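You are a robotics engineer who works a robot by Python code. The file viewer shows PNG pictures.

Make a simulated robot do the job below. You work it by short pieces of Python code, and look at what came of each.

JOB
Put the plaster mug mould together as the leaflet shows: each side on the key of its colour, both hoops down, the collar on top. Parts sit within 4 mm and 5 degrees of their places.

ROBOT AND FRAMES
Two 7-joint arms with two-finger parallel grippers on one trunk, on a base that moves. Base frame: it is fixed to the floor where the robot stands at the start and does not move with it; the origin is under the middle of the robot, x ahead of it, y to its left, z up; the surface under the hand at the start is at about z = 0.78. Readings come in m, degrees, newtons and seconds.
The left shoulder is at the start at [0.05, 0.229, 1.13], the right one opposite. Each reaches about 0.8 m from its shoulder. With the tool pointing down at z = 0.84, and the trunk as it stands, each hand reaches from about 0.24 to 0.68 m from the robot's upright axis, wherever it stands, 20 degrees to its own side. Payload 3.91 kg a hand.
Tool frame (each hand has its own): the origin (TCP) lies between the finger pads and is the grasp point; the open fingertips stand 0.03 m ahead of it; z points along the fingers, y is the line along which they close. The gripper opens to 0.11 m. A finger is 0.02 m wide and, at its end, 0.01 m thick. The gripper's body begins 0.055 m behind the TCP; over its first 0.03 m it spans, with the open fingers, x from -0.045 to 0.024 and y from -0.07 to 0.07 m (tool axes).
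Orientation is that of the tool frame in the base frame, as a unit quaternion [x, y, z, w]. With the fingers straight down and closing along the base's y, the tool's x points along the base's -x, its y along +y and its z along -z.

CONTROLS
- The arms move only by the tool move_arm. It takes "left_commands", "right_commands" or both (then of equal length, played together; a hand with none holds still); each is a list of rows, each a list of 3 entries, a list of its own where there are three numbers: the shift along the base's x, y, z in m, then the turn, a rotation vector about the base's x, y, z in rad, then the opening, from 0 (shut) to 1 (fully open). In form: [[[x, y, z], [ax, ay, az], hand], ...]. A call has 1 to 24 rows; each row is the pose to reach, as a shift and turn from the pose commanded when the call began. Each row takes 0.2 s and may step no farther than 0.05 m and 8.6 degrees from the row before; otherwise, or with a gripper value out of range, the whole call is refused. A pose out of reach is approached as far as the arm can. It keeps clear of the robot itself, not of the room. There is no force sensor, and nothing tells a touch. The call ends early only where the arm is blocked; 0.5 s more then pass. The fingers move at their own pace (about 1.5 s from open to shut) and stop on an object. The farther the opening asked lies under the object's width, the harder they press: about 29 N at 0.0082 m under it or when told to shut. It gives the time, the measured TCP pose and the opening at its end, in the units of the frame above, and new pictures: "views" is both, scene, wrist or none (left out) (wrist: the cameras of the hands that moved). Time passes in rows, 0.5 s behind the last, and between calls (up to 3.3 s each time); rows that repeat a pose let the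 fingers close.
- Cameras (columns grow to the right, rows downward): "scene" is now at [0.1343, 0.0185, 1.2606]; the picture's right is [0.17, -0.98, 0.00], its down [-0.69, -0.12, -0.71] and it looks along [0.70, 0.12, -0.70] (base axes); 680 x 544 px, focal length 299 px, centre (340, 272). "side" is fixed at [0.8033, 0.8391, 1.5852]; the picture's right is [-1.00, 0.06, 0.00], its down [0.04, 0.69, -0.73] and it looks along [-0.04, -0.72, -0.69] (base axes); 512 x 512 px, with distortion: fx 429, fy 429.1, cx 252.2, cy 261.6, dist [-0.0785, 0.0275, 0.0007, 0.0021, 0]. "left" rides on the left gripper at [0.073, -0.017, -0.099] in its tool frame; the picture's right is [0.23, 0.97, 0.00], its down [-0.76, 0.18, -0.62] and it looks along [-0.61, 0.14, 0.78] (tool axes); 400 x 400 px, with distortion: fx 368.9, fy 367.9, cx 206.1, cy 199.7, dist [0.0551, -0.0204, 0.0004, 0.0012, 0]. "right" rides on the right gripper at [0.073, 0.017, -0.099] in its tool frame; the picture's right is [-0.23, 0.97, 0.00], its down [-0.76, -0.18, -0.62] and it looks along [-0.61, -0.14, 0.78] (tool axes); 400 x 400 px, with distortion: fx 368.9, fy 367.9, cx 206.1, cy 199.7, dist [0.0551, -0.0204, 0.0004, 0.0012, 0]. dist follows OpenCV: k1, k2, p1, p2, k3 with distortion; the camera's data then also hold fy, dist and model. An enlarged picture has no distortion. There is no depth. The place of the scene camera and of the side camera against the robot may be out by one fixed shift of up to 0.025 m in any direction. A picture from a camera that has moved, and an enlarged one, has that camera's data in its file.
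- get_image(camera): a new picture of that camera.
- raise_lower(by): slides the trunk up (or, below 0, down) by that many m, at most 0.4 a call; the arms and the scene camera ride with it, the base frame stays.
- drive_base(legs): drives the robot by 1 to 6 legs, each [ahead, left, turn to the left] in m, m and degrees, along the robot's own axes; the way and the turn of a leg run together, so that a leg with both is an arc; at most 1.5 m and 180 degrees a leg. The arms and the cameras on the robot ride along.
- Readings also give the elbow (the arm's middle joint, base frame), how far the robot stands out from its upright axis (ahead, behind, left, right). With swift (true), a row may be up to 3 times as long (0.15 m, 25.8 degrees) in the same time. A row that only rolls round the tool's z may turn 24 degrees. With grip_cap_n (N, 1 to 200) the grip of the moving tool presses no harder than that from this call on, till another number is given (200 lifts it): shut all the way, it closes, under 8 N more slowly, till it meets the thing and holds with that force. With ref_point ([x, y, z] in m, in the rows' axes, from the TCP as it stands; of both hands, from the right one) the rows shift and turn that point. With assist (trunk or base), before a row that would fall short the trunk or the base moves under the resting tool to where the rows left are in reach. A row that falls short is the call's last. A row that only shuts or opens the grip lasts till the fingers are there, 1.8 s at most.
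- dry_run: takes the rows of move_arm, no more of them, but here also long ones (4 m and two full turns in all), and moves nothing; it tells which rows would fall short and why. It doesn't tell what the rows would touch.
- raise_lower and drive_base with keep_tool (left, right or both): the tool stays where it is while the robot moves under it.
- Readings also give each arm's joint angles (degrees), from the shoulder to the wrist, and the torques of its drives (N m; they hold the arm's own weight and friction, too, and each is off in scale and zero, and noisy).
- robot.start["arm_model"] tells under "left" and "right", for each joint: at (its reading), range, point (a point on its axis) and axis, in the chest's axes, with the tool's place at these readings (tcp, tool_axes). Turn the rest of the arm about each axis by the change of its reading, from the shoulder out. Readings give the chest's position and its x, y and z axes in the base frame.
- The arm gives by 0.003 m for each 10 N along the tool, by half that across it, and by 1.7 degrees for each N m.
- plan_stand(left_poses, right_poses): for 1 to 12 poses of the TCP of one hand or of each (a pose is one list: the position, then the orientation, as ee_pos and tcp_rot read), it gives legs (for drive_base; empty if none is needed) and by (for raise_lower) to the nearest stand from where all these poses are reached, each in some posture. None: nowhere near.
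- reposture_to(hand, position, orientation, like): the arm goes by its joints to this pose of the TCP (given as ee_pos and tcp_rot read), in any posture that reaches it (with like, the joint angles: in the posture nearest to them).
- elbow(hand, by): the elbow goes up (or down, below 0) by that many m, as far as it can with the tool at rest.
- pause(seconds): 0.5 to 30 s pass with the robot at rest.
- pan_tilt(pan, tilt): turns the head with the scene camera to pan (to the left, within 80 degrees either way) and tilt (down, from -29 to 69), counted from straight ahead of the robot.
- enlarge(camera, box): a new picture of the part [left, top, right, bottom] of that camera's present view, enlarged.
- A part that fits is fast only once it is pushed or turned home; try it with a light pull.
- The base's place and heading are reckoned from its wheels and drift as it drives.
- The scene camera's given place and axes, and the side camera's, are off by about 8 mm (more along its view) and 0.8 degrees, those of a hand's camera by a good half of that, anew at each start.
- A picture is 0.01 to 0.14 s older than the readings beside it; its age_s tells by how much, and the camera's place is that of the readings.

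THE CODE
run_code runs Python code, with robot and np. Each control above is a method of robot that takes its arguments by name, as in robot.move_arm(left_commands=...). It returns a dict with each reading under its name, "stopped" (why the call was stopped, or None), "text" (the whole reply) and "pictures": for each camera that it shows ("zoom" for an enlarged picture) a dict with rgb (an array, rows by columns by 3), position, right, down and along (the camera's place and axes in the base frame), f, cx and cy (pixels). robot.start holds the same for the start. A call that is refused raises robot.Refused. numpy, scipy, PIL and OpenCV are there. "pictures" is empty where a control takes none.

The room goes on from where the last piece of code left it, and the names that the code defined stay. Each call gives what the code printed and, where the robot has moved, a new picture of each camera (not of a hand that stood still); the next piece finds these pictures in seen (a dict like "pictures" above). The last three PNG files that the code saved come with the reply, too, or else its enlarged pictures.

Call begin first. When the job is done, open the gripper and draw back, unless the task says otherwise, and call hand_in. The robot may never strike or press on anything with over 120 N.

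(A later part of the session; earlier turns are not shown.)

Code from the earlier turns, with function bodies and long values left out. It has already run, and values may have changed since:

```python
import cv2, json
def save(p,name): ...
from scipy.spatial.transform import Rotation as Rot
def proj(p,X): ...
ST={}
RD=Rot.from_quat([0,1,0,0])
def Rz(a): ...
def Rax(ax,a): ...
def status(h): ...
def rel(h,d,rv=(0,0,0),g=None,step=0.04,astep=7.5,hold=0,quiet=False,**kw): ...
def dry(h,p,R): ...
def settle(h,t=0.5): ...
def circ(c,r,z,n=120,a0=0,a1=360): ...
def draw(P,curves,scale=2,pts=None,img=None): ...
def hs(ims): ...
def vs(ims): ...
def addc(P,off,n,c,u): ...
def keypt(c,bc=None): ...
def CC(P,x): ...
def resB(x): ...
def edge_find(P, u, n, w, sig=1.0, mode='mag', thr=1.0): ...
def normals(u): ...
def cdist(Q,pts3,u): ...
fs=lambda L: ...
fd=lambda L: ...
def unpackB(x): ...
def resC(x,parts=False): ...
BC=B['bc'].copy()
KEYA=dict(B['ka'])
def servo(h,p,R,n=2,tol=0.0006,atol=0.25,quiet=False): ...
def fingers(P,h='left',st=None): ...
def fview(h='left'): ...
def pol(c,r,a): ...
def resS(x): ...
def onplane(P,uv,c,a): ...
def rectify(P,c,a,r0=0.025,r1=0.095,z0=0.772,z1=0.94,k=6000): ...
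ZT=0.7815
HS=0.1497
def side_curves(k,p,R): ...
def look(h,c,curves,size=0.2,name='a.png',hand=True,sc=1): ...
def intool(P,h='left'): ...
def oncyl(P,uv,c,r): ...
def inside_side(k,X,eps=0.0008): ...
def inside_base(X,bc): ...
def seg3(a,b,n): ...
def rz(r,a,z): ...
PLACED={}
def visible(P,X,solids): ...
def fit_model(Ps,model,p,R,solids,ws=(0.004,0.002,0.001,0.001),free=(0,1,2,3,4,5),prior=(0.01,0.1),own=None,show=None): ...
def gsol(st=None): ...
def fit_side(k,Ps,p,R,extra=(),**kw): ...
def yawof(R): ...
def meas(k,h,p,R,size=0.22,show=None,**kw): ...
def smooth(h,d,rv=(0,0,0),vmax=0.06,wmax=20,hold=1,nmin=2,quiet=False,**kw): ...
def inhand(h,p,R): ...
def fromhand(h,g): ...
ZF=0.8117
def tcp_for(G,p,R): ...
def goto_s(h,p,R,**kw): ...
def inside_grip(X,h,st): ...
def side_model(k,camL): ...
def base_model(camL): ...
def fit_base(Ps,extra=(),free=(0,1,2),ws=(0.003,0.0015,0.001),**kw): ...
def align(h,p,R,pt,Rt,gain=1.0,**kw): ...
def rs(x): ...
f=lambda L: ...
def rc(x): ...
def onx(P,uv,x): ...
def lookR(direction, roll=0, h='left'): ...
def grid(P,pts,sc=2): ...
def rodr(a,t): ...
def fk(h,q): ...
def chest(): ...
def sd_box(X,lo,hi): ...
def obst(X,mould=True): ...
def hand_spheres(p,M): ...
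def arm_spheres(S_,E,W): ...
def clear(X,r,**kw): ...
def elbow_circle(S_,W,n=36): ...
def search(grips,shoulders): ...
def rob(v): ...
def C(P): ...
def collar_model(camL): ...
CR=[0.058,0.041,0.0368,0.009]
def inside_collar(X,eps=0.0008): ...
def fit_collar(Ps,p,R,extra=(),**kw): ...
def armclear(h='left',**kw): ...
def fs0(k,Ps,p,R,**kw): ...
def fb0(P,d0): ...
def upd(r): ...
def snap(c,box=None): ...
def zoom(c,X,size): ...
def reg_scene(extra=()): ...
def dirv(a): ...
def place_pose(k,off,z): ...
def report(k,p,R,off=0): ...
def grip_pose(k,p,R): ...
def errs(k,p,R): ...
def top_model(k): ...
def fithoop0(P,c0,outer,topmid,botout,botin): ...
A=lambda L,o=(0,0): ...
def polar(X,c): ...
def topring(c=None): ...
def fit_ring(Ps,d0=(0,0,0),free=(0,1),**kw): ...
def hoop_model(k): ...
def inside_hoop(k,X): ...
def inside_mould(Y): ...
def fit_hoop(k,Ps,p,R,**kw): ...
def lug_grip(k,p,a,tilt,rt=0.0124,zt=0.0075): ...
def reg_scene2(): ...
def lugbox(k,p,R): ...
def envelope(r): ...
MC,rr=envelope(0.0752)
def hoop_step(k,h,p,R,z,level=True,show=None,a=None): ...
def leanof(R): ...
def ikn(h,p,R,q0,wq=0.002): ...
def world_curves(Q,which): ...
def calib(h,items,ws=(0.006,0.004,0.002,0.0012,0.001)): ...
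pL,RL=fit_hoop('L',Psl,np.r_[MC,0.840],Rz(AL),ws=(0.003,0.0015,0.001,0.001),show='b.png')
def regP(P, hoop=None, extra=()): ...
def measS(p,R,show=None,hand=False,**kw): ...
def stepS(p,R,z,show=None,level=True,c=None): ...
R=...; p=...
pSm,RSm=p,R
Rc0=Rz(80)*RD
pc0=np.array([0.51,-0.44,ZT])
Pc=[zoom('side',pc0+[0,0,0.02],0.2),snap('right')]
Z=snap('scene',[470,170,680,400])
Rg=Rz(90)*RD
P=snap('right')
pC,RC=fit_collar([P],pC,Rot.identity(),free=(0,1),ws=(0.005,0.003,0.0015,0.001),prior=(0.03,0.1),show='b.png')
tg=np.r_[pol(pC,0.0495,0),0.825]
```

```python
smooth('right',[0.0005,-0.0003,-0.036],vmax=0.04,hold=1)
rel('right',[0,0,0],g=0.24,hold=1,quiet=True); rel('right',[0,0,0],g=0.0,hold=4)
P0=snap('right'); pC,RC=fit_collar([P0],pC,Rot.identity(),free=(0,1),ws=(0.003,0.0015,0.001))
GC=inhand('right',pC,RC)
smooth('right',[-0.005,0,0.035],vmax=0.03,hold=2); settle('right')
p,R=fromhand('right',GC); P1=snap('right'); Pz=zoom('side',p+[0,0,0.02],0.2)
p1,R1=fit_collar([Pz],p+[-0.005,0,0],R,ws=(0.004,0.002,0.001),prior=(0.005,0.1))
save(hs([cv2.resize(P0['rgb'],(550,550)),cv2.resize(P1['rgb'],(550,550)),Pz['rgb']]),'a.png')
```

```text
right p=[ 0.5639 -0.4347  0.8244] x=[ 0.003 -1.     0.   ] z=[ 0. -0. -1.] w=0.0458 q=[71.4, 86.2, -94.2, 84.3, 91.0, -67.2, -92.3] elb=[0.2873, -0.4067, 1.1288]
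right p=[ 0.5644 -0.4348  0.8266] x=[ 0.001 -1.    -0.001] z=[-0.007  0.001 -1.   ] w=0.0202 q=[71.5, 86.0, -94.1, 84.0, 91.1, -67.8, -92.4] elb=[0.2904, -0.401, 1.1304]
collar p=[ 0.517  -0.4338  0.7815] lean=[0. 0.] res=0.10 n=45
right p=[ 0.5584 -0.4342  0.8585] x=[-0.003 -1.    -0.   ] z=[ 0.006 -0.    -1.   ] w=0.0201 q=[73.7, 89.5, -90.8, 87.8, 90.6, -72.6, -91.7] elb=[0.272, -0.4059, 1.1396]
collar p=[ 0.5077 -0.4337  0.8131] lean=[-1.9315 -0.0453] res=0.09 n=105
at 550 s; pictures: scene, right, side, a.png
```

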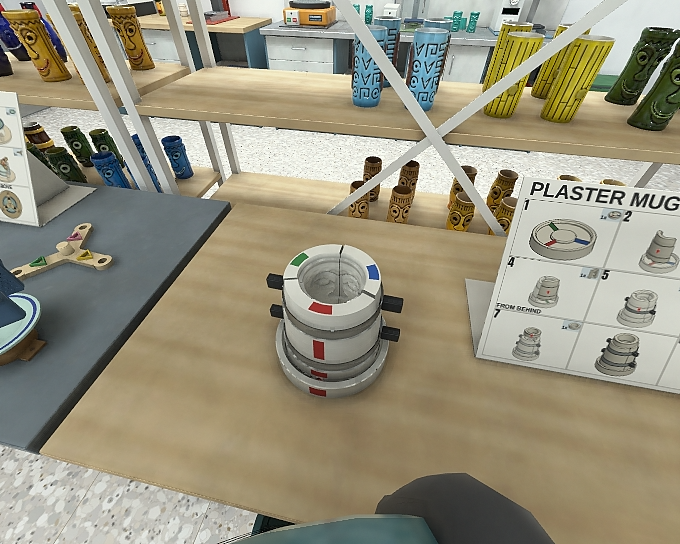

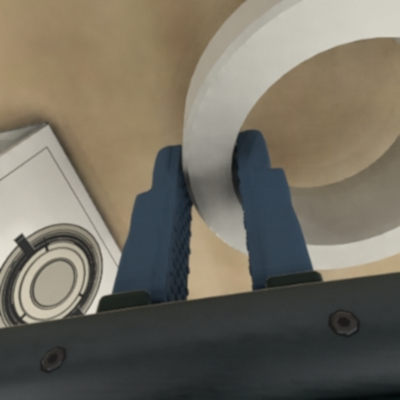

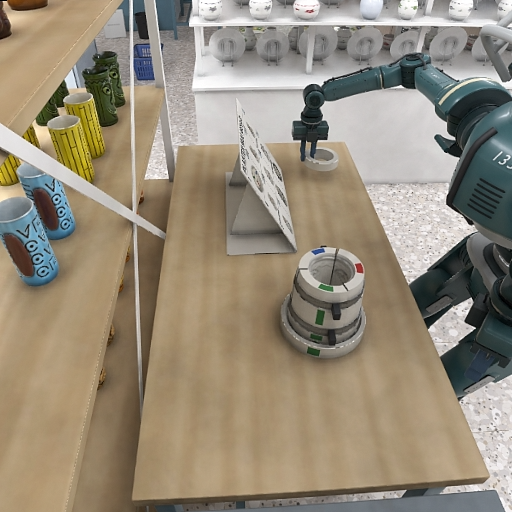

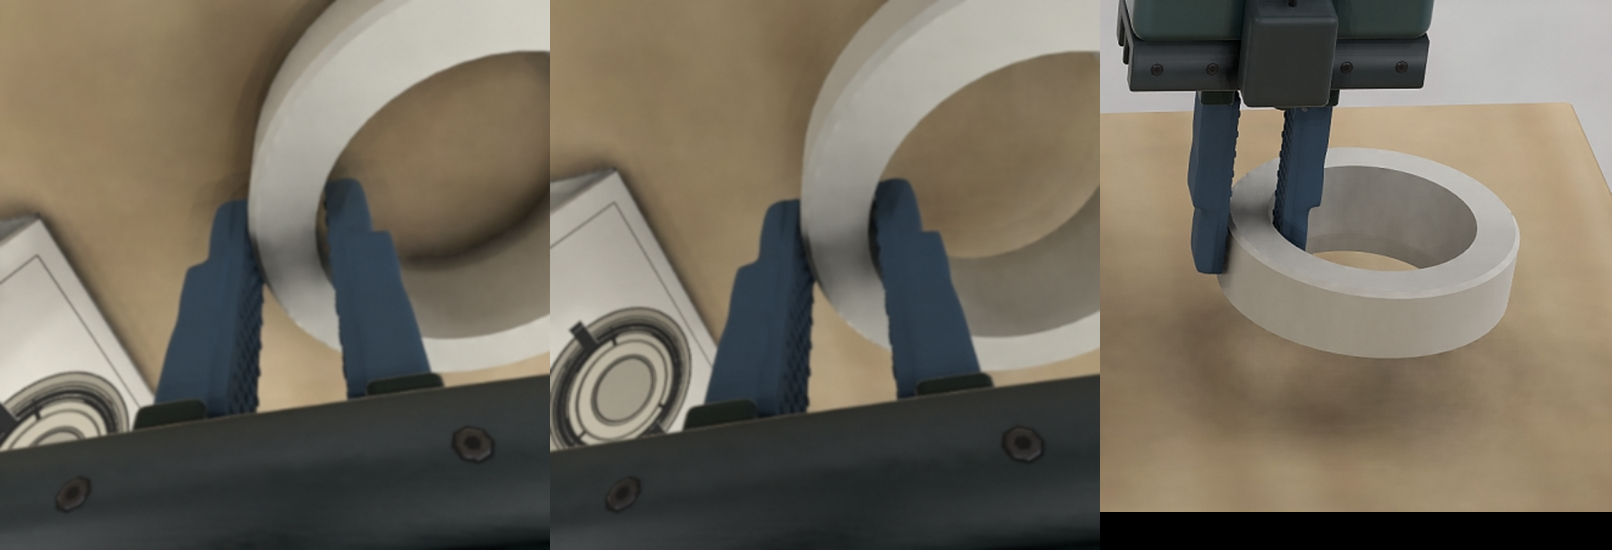

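```python
GC=inhand('right',p1+[0.0045,0,0],R1)
t2,T2=tcp_for(GC,np.r_[MC,0.995],Rot.identity()); print(t2,T2.as_matrix()[:,2])
goto_s('right',[0.545,-0.42,1.0],T2,vmax=0.09); print(armclear('right'))
goto_s('right',[0.58,-0.08,1.045],T2,vmax=0.13); print(armclear('right'))
print(dry('right',t2,T2)[:200])
goto_s('right',t2,T2,vmax=0.11,hold=2); settle('right'); print(armclear('right'))
def measC(p,R,show=None,**kw):
    c=np.r_[MC,0.925]
    ex=[lambda Y:inside_collar((Y-p)@R.as_matrix())]
    Ps=[regP(zoom('scene',c,0.27),(pSm,RSm),ex),regP(zoom('side',c,0.29),(pSm,RSm),ex)]
    kw.setdefault('ws',(0.003,0.0015,0.001,0.001))
    p,R=fit_collar(Ps,p,R,extra=[inside_mould],show=show,**kw); print('  from centre mm',(p[:2]-MC)*1000,' from base centre',(p[:2]-BC)*1000)
    return p,R,Ps
p,R=fromhand('right',GC); p,R,Ps=measC(p,R,'b.png',ws=(0.005,0.003,0.0015,0.001))
```

```text
[0.6597 0.2214 1.0388] [-0.0281 -0.0009 -0.9996]
right p=[ 0.5455 -0.42    1.0022] x=[ 0.006 -1.     0.004] z=[-0.03  -0.004 -1.   ] w=0.0201 q=[82.9, 92.9, -74.9, 94.3, 90.8, -99.7, -89.0] elb=[0.2587, -0.406, 1.1492]
board:0.154/0.228 gusset:0.142/0.237 shelf:0.392/0.414 table:0.264/0.313 mould:0.531/0.434
right p=[ 0.5803 -0.0815  1.0442] x=[ 0.006 -1.    -0.001] z=[-0.03   0.001 -1.   ] w=0.0201 q=[92.5, 54.5, -76.4, 118.6, 100.5, -103.5, -24.8] elb=[0.4478, -0.3379, 1.1642]
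board:0.145/0.226 gusset:0.153/0.255 shelf:0.357/0.379 table:0.306/0.308 mould:0.233/0.306
every row is in reach
right p=[0.6603 0.2222 1.038 ] x=[-0.    -1.    -0.004] z=[-0.024  0.004 -1.   ] w=0.0201 q=[95.2, -4.3, -81.8, 67.8, 93.4, -99.5, -17.1] elb=[0.5566, -0.0553, 1.1815]
board:0.194/0.197 gusset:0.252/0.208 shelf:0.278/0.300 table:0.300/0.310 mould:0.119/0.199
  reg scene [0.6503 1.804  0.7118] 0.26 255
  reg side [-0.4419 -0.4733 -0.8502] 0.17 251
collar p=[0.6113 0.2254 0.993 ] lean=[-0.5734 -0.2518] res=0.13 n=209
  from centre mm [-0.5666  3.6099]  from base centre [-0.5973  2.6759]
at 563 s; pictures: scene, right, side, b.png
```

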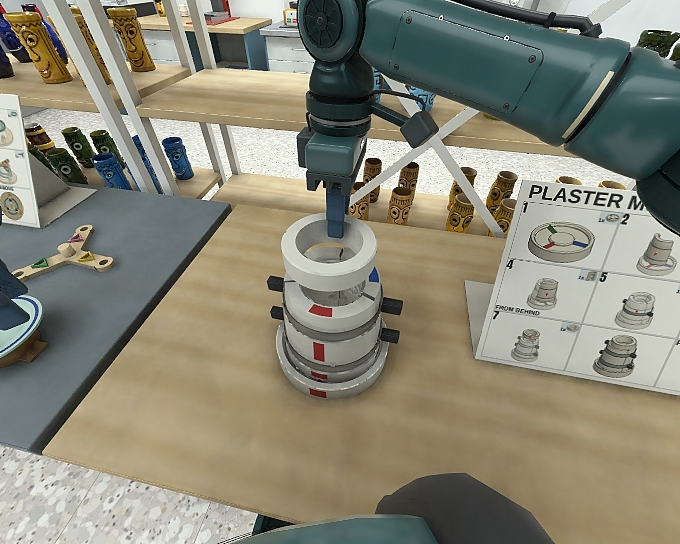

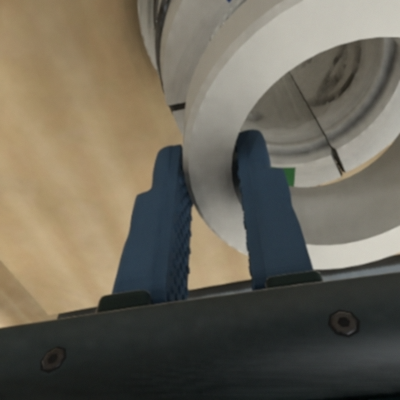

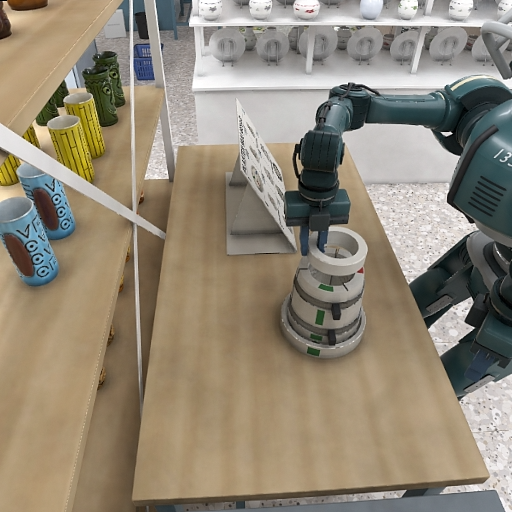

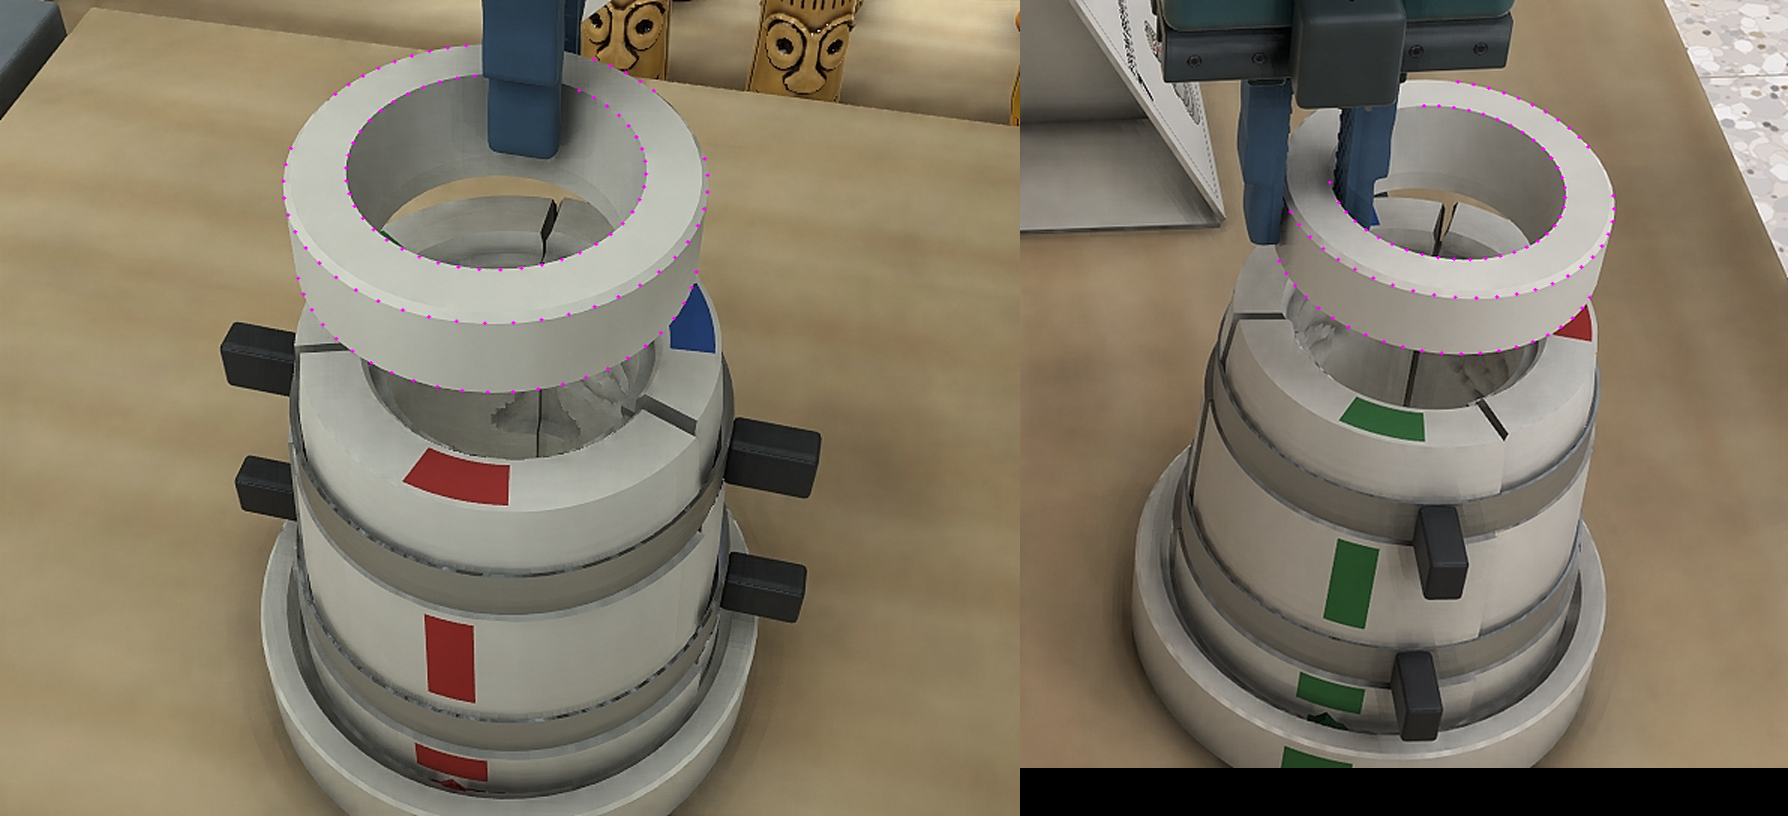

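```python
print({k:(PLACED[k][0],round(yawof(PLACED[k][1])%360,1)) for k in PLACED})
tops=np.concatenate([X for X,w in topring()]); rr=np.hypot(tops[:,0],tops[:,1]); inner=tops[rr<0.0495][:,:2]+BC
from scipy.optimize import minimize
s=minimize(lambda c:-np.linalg.norm(inner-(MC+c*1e-3),axis=1).min()*1e3,[0.1,0.1],method='Nelder-Mead',options=dict(initial_simplex=[[0,0],[1,0],[0,1]])); IC=MC+s.x*1e-3; print('inner centre',IC,s.x,-s.fun)
TC=(IC+MC)/2
def stepC(p,R,z,show=None,level=True):
    pt=np.r_[TC,z]; zc=R.apply([0,0,1]); Rt=Rot.from_rotvec(np.cross(zc,[0,0,1]))*R if level else R
    align('right',p,R,pt,Rt,vmax=0.025,quiet=True); print(status('right'),ST['right_joint torques'])
    return measC(pt,Rt,show)
p,R,Ps=stepC(p,R,0.966,'b.png')
```

```text
{'r': (array([0.6106, 0.2205, 0.8117]), np.float64(177.0)), 'b': (array([0.6137, 0.2218, 0.8117]), np.float64(287.7)), 'g': (array([0.6117, 0.2236, 0.8117]), np.float64(67.7))}
inner centre [0.6123 0.2217] [ 0.4046 -0.0473] 46.295763271845274
right p=[0.6609 0.2182 1.0109] x=[-0.003 -1.     0.001] z=[-0.038 -0.001 -0.999] w=0.0201 q=[92.5, -3.3, -83.6, 69.0, 92.2, -97.4, -17.1] elb=[0.5563, -0.0585, 1.1662] [16.13, 0.14, 6.8, -0.58, 0.13, 0.0, -0.02]
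  reg scene [0.319  1.5934 1.4145] 0.22 196
  reg side [-0.6351 -0.8671 -1.4264] 0.15 201
collar p=[0.6113 0.2216 0.9651] lean=[-0.0504 -0.0266] res=0.14 n=210
  from centre mm [-0.5876 -0.1676]  from base centre [-0.6183 -1.1017]
at 566 s; pictures: scene, right, side, b.png
```

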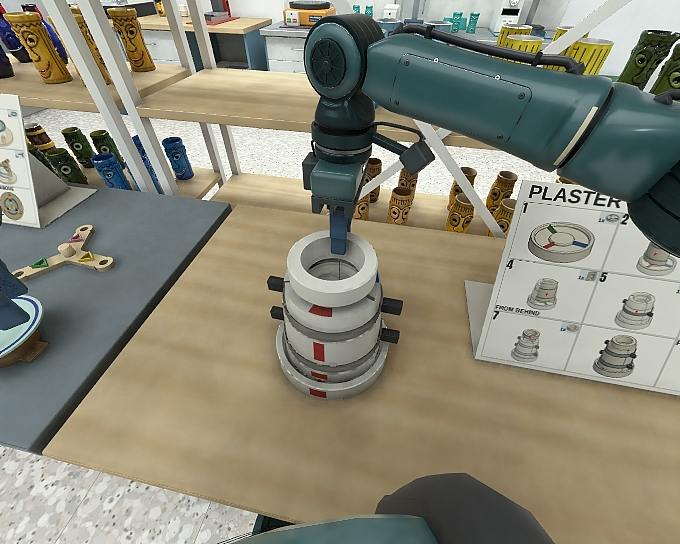

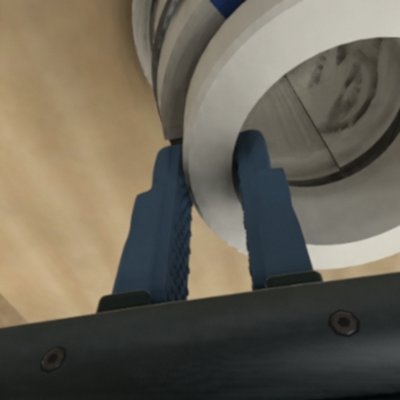

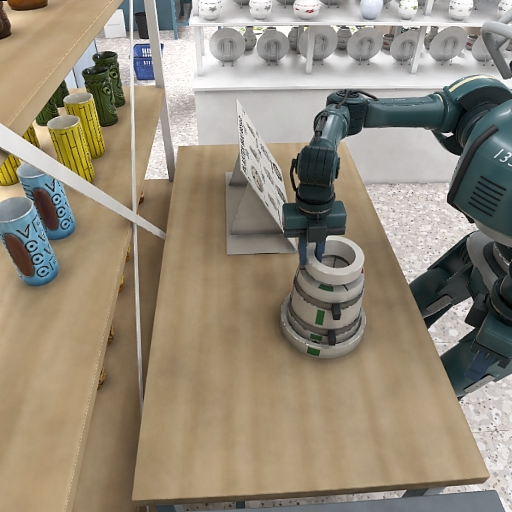

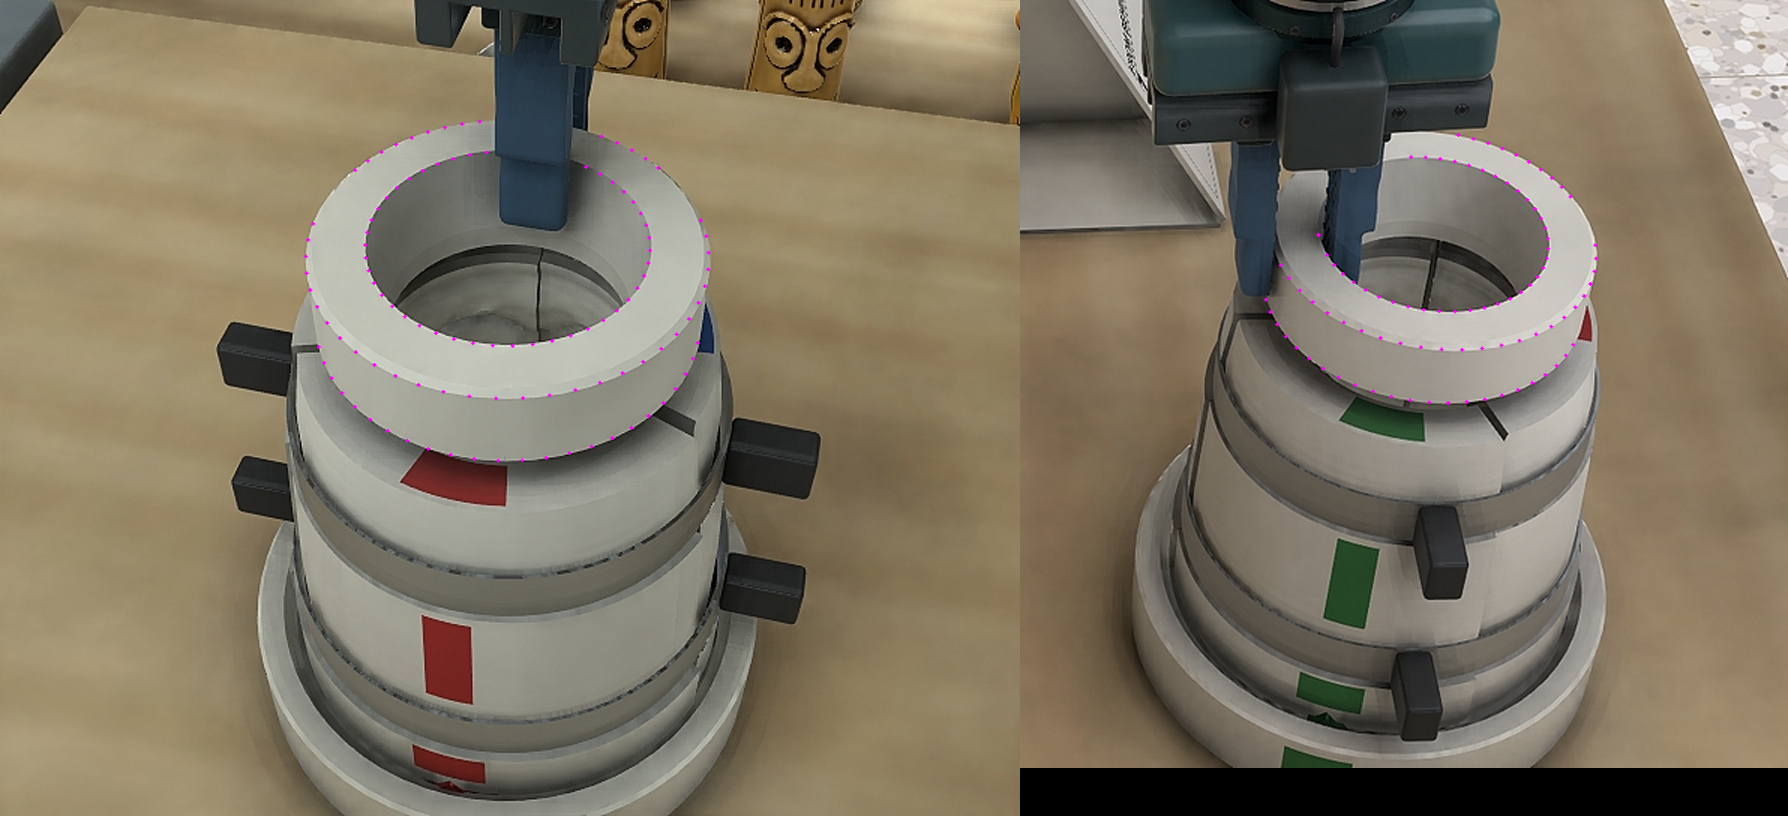

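```python
smooth('right',[0.0006,0,-0.008],vmax=0.012,hold=2); print(ST['right_joint torques'])
p,R,Ps=measC(np.r_[TC,0.957],Rot.identity())
if leanof(R)<1.5 and p[2]<0.959:
    smooth('right',[0,0,0.9522-p[2]],vmax=0.01,hold=2); print(ST['right_joint torques'])
    p,R,Ps=measC(np.r_[TC,0.9525],Rot.identity(),'b.png')
```

```text
right p=[0.6612 0.2203 1.0034] x=[-0.003 -1.     0.001] z=[-0.038 -0.001 -0.999] w=0.0201 q=[91.7, -3.4, -84.0, 68.8, 91.5, -96.8, -17.4] elb=[0.5583, -0.0556, 1.1609]
[15.81, 0.02, 6.94, -0.33, 0.2, -0.06, 0.02]
  reg scene [0.3481 1.6472 1.2883] 0.19 170
  reg side [-0.6238 -0.8012 -1.351 ] 0.15 168
collar p=[0.6127 0.2217 0.9576] lean=[-0.0063 -0.0104] res=0.12 n=209
  from centre mm [ 0.7672 -0.0418]  from base centre [ 0.7365 -0.9759]
right p=[0.6613 0.2206 0.9975] x=[-0.003 -1.     0.001] z=[-0.038 -0.001 -0.999] w=0.0201 q=[91.2, -3.4, -84.3, 68.8, 91.2, -96.4, -17.4] elb=[0.5572, -0.0582, 1.1569]
[15.67, 0.25, 6.49, -0.1, 0.05, 0.06, 0.05]
  reg scene [0.3437 1.6036 1.526 ] 0.19 168
  reg side [-0.6004 -0.671  -1.1287] 0.14 163
collar p=[0.6129 0.222  0.9528] lean=[-0.0019  0.013 ] res=0.14 n=207
  from centre mm [1.0376 0.2266]  from base centre [ 1.0069 -0.7075]
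at 569 s; pictures: scene, right, side, b.png
```

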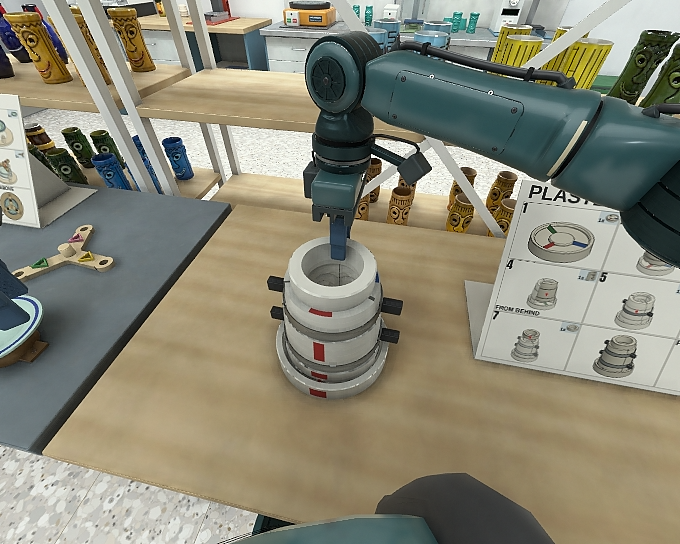

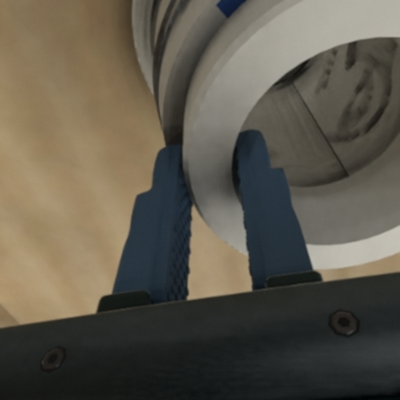

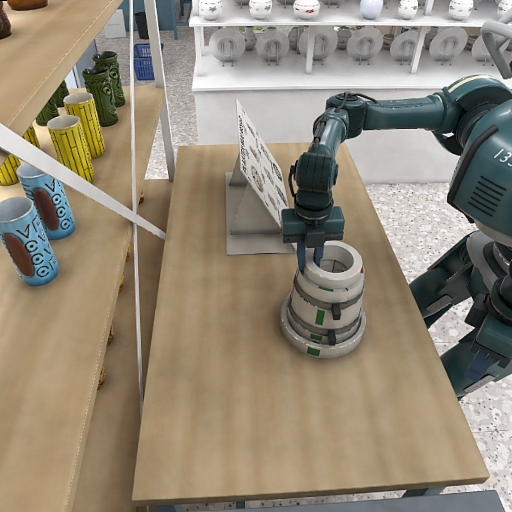

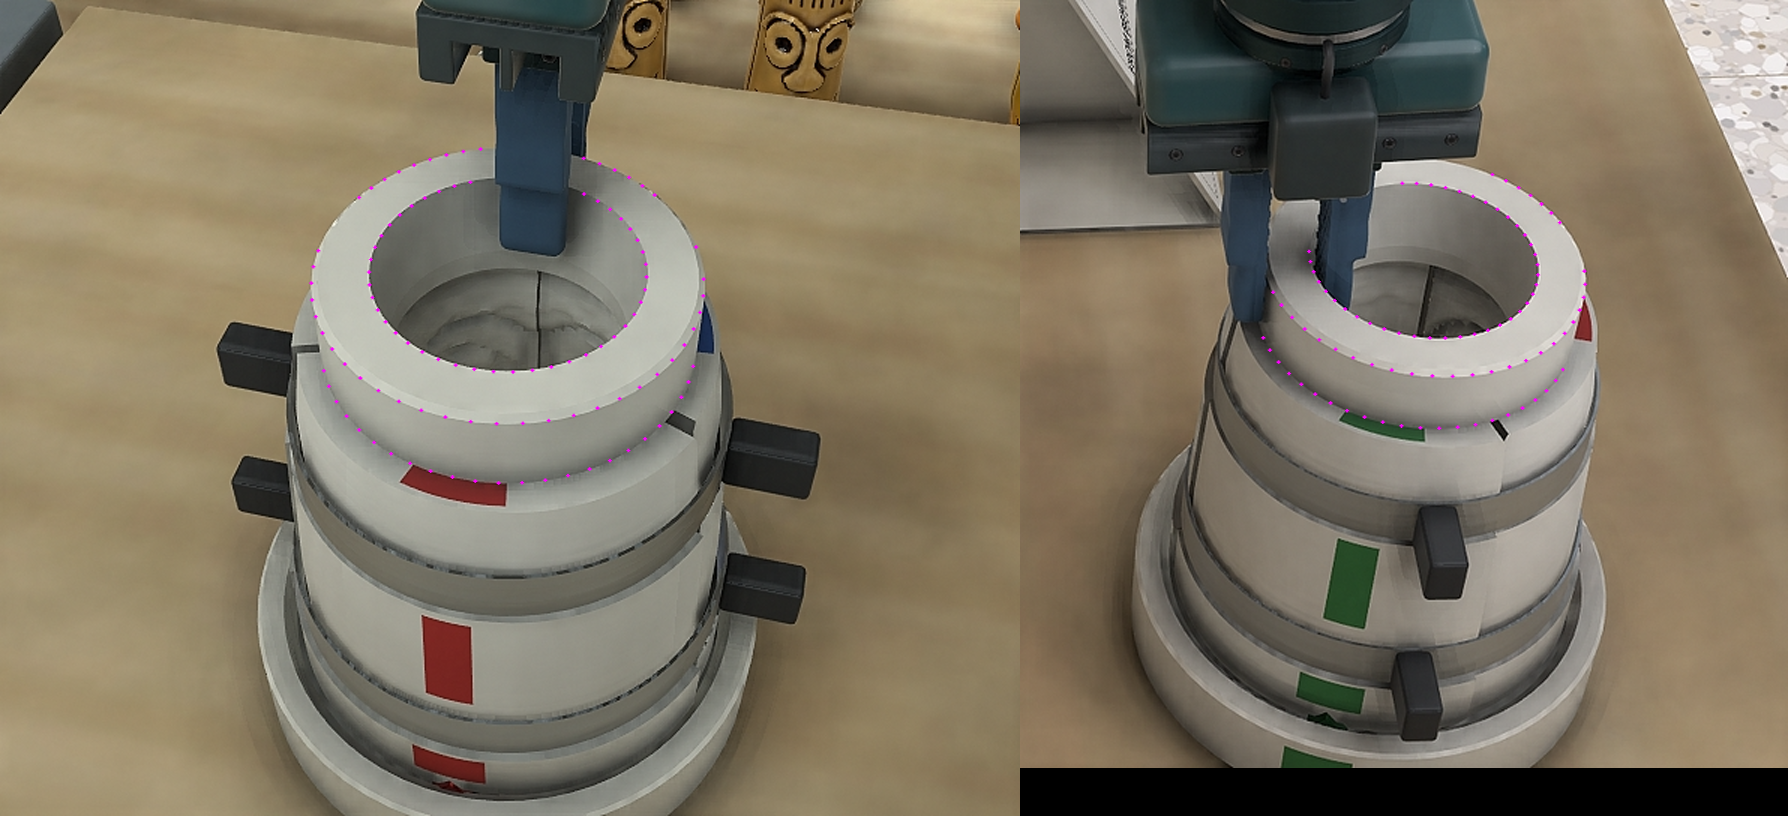

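```python
smooth('right',[-0.0005,0.0002,-0.001],vmax=0.01,hold=2); print(ST['right_joint torques'])
rel('right',[0,0,0],g=0.24,hold=1,quiet=True); rel('right',[0,0,0],g=0.42,hold=2)
smooth('right',[0,0,0.06],vmax=0.05,hold=1)
goto_s('right',[0.61,0.06,1.04],Rz(88)*Rax([0,1,0],-12)*RD,vmax=0.1); rel('right',[0,0,0],g=1.0,quiet=True); settle('right')
pCm,RCm,Ps=measC(np.r_[TC,0.9522],Rot.identity(),'b.png')
Pr1=snap('right')
```

```text
right p=[0.6612 0.2191 0.9974] x=[ 0.    -1.     0.003] z=[-0.034 -0.003 -0.999] w=0.0201 q=[91.2, -3.4, -84.3, 69.2, 91.0, -96.4, -17.2] elb=[0.5603, -0.0585, 1.1601]
[14.01, -0.97, 5.89, 0.26, 0.59, 0.26, 0.11]
right p=[0.6604 0.2207 0.9964] x=[ 0.    -1.     0.003] z=[-0.034 -0.003 -0.999] w=0.0463 q=[91.1, -3.4, -84.4, 69.2, 90.9, -96.2, -17.1] elb=[0.5622, -0.0571, 1.1594]
right p=[0.6599 0.2186 1.0565] x=[-0.003 -1.     0.003] z=[-0.037 -0.003 -0.999] w=0.0463 q=[96.5, -4.0, -80.8, 67.1, 94.6, -101.2, -17.7] elb=[0.5586, -0.054, 1.192]
right p=[0.6097 0.0615 1.0386] x=[-0.036 -0.978 -0.206] z=[ 0.012  0.205 -0.979] w=0.0463 q=[89.0, 34.1, -74.3, 109.6, 96.7, -92.9, -11.6] elb=[0.5169, -0.2532, 1.1478]
  reg scene [0.4647 1.6551 1.2416] 0.22 168
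  reg side [-0.4416 -0.4113 -0.744 ] 0.15 176
collar p=[0.6122 0.222  0.9524] lean=[-0.1458 -0.1949] res=0.14 n=250
  from centre mm [0.2907 0.2027]  from base centre [ 0.2601 -0.7314]
at 579 s; pictures: scene, right, side, b.png
```

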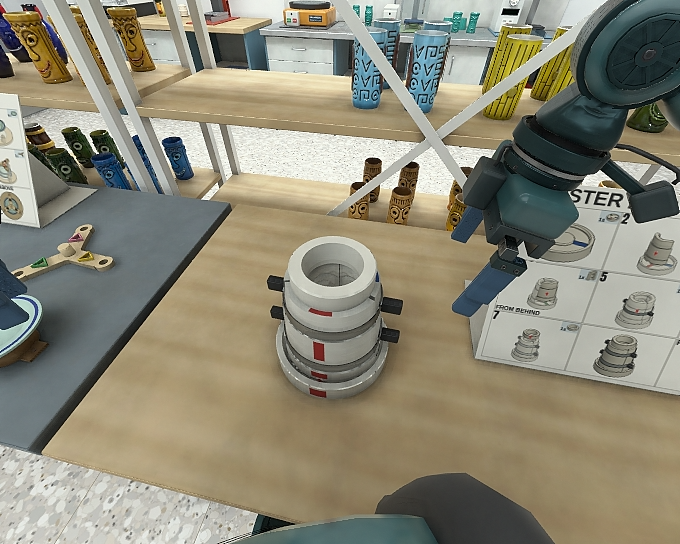

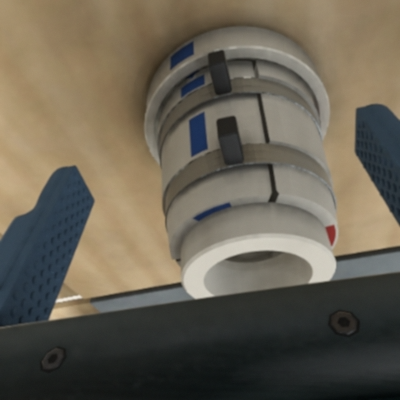

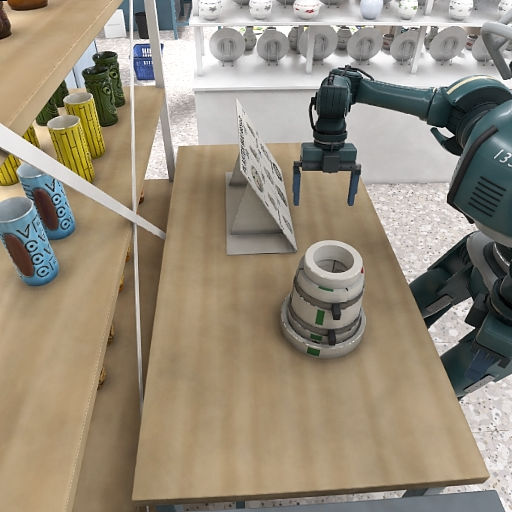

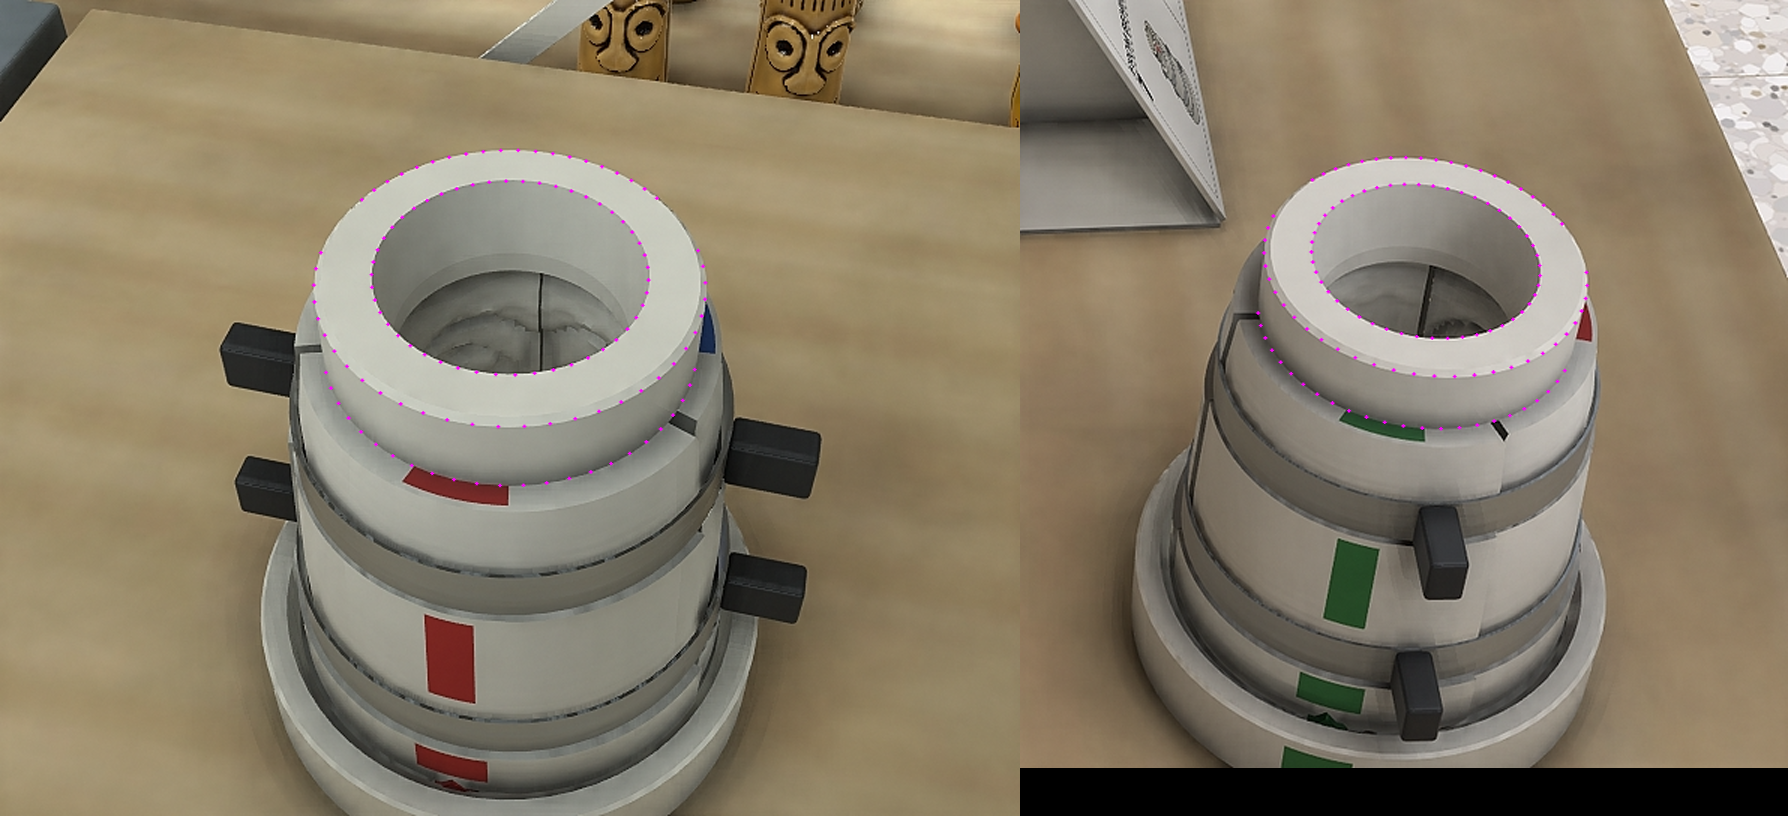

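```python
goto_s('right',[0.50,-0.30,1.06],Rz(60)*RD,vmax=0.15); rel('left',[0,0,0],g=1.0,hold=1); settle('right',2.0)
pCm,RCm,Ps=measC(pCm,RCm)
pSm,RSm=fit_hoop('S',Ps+[Pr1],pSm,RSm,ws=(0.002,0.001,0.001))
pL,RL=fit_hoop('L',Ps+[Pr1],pL,RL,ws=(0.002,0.001,0.001))
for k in 'rbg':
    p,R=PLACED[k]; print(k,'offset mm',np.round((p[:2]-BC)*1000,1),'yaw err',round((yawof(R)-KEYA[k]+180)%360-180,1))
tr=[X+np.r_[BC,ZF+HS] for X,w in topring()]
ims=[]
for P in Ps:
    Q=C(P); im=cv2.resize(P['rgb'],None,fx=1.4,fy=1.4,interpolation=cv2.INTER_CUBIC); X=np.concatenate(tr)
    v=visible(Q,X,[lambda Y:inside_collar((Y-pCm)@RCm.as_matrix())])
    for a in proj(Q,X[v]): cv2.circle(im,tuple(np.round(((a+0.5)*1.4-0.5)*16).astype(int)),18,(255,0,255),-1,cv2.LINE_AA,4)
    ims.append(im)
save(hs(ims),'a.png')
```

```text
right p=[ 0.501  -0.3013  1.063 ] x=[-0.5   -0.866  0.001] z=[-0.003  0.001 -1.   ] w=0.1098 q=[88.1, 96.0, -67.3, 119.9, 101.1, -108.0, -34.4] elb=[0.235, -0.405, 1.154]
left p=[0.4502 0.5017 1.0494] x=[-0.765  0.645  0.003] z=[-0.004 -0.001 -1.   ] w=0.1099 q=[102.0, 99.1, -78.5, 136.9, 106.5, -107.4, 0.1] elb=[0.2244, 0.6696, 1.1467]
  reg scene [0.4089 1.6476 1.3116] 0.2 169
  reg side [-0.3746 -0.2345 -0.5234] 0.14 175
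collar p=[0.6122 0.222  0.9524] lean=[-0.1454 -0.1808] res=0.14 n=250
  from centre mm [0.2916 0.1986]  from base centre [ 0.261  -0.7354]
hoop S p=[0.6119 0.2219 0.9161] d=[ 0.0284 -0.8548] yaw=88.7 lean=[-0.532  -0.3734] res=0.19 n=257
hoop L p=[0.6117 0.2215 0.8413] d=[-0.1702 -1.1999] yaw=89.1 lean=[ 0.1345 -0.1681] res=0.16 n=260
r offset mm [-1.3 -2.2] yaw err -1.5
b offset mm [ 1.8 -0.9] yaw err -1.2
g offset mm [-0.2  0.9] yaw err -1.0
at 587 s; pictures: scene, right, left, side, a.png
```

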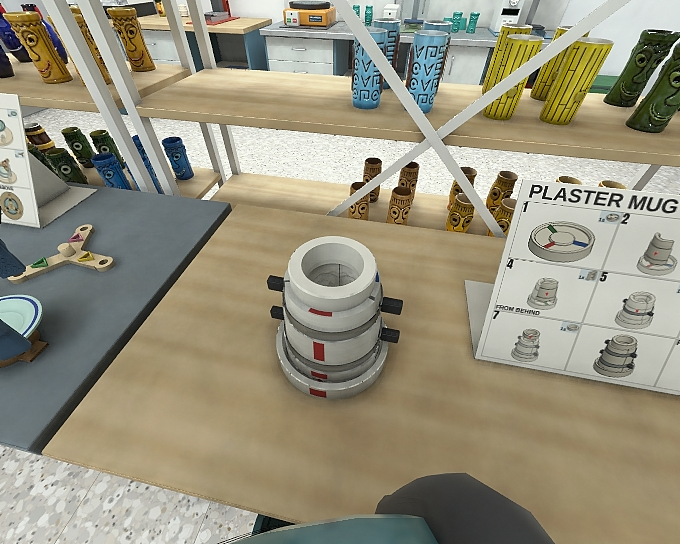

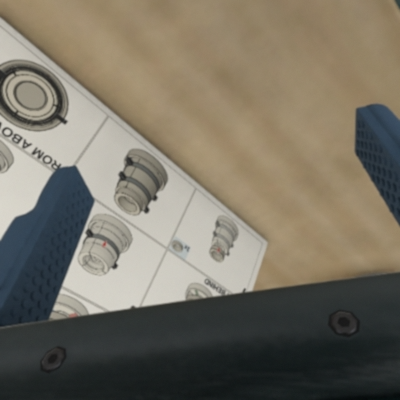

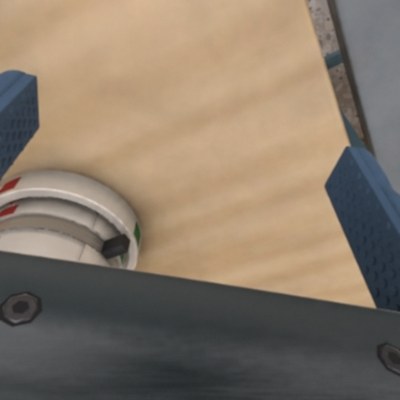

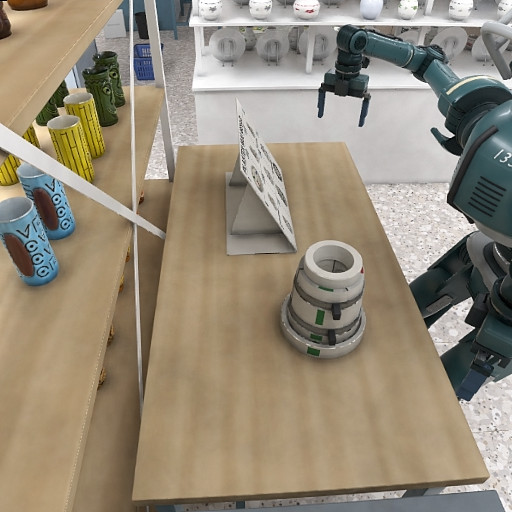

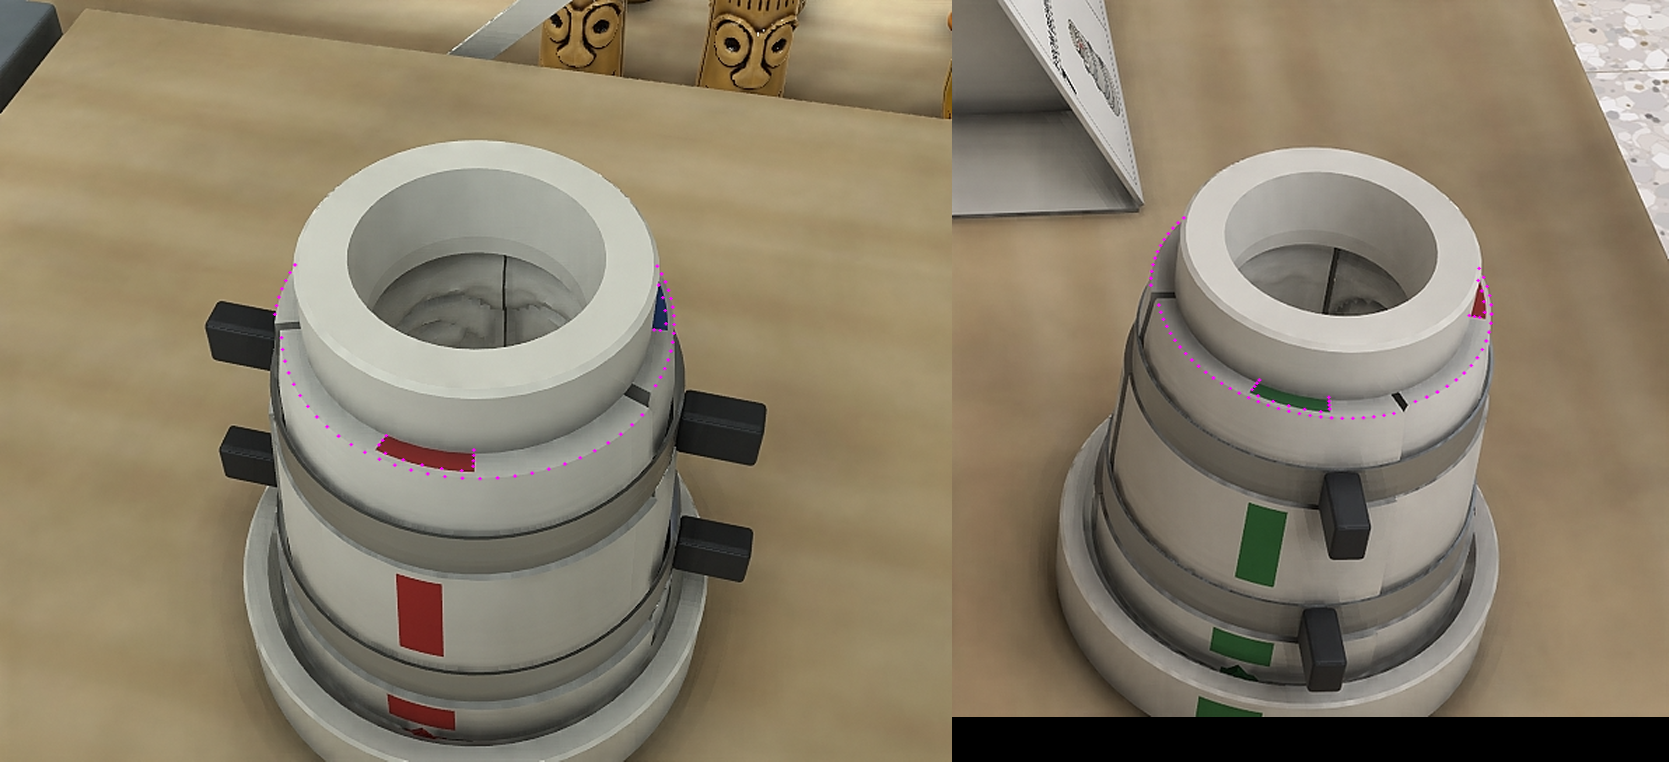

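Request:
hand_in()

```text
Handed in.
```

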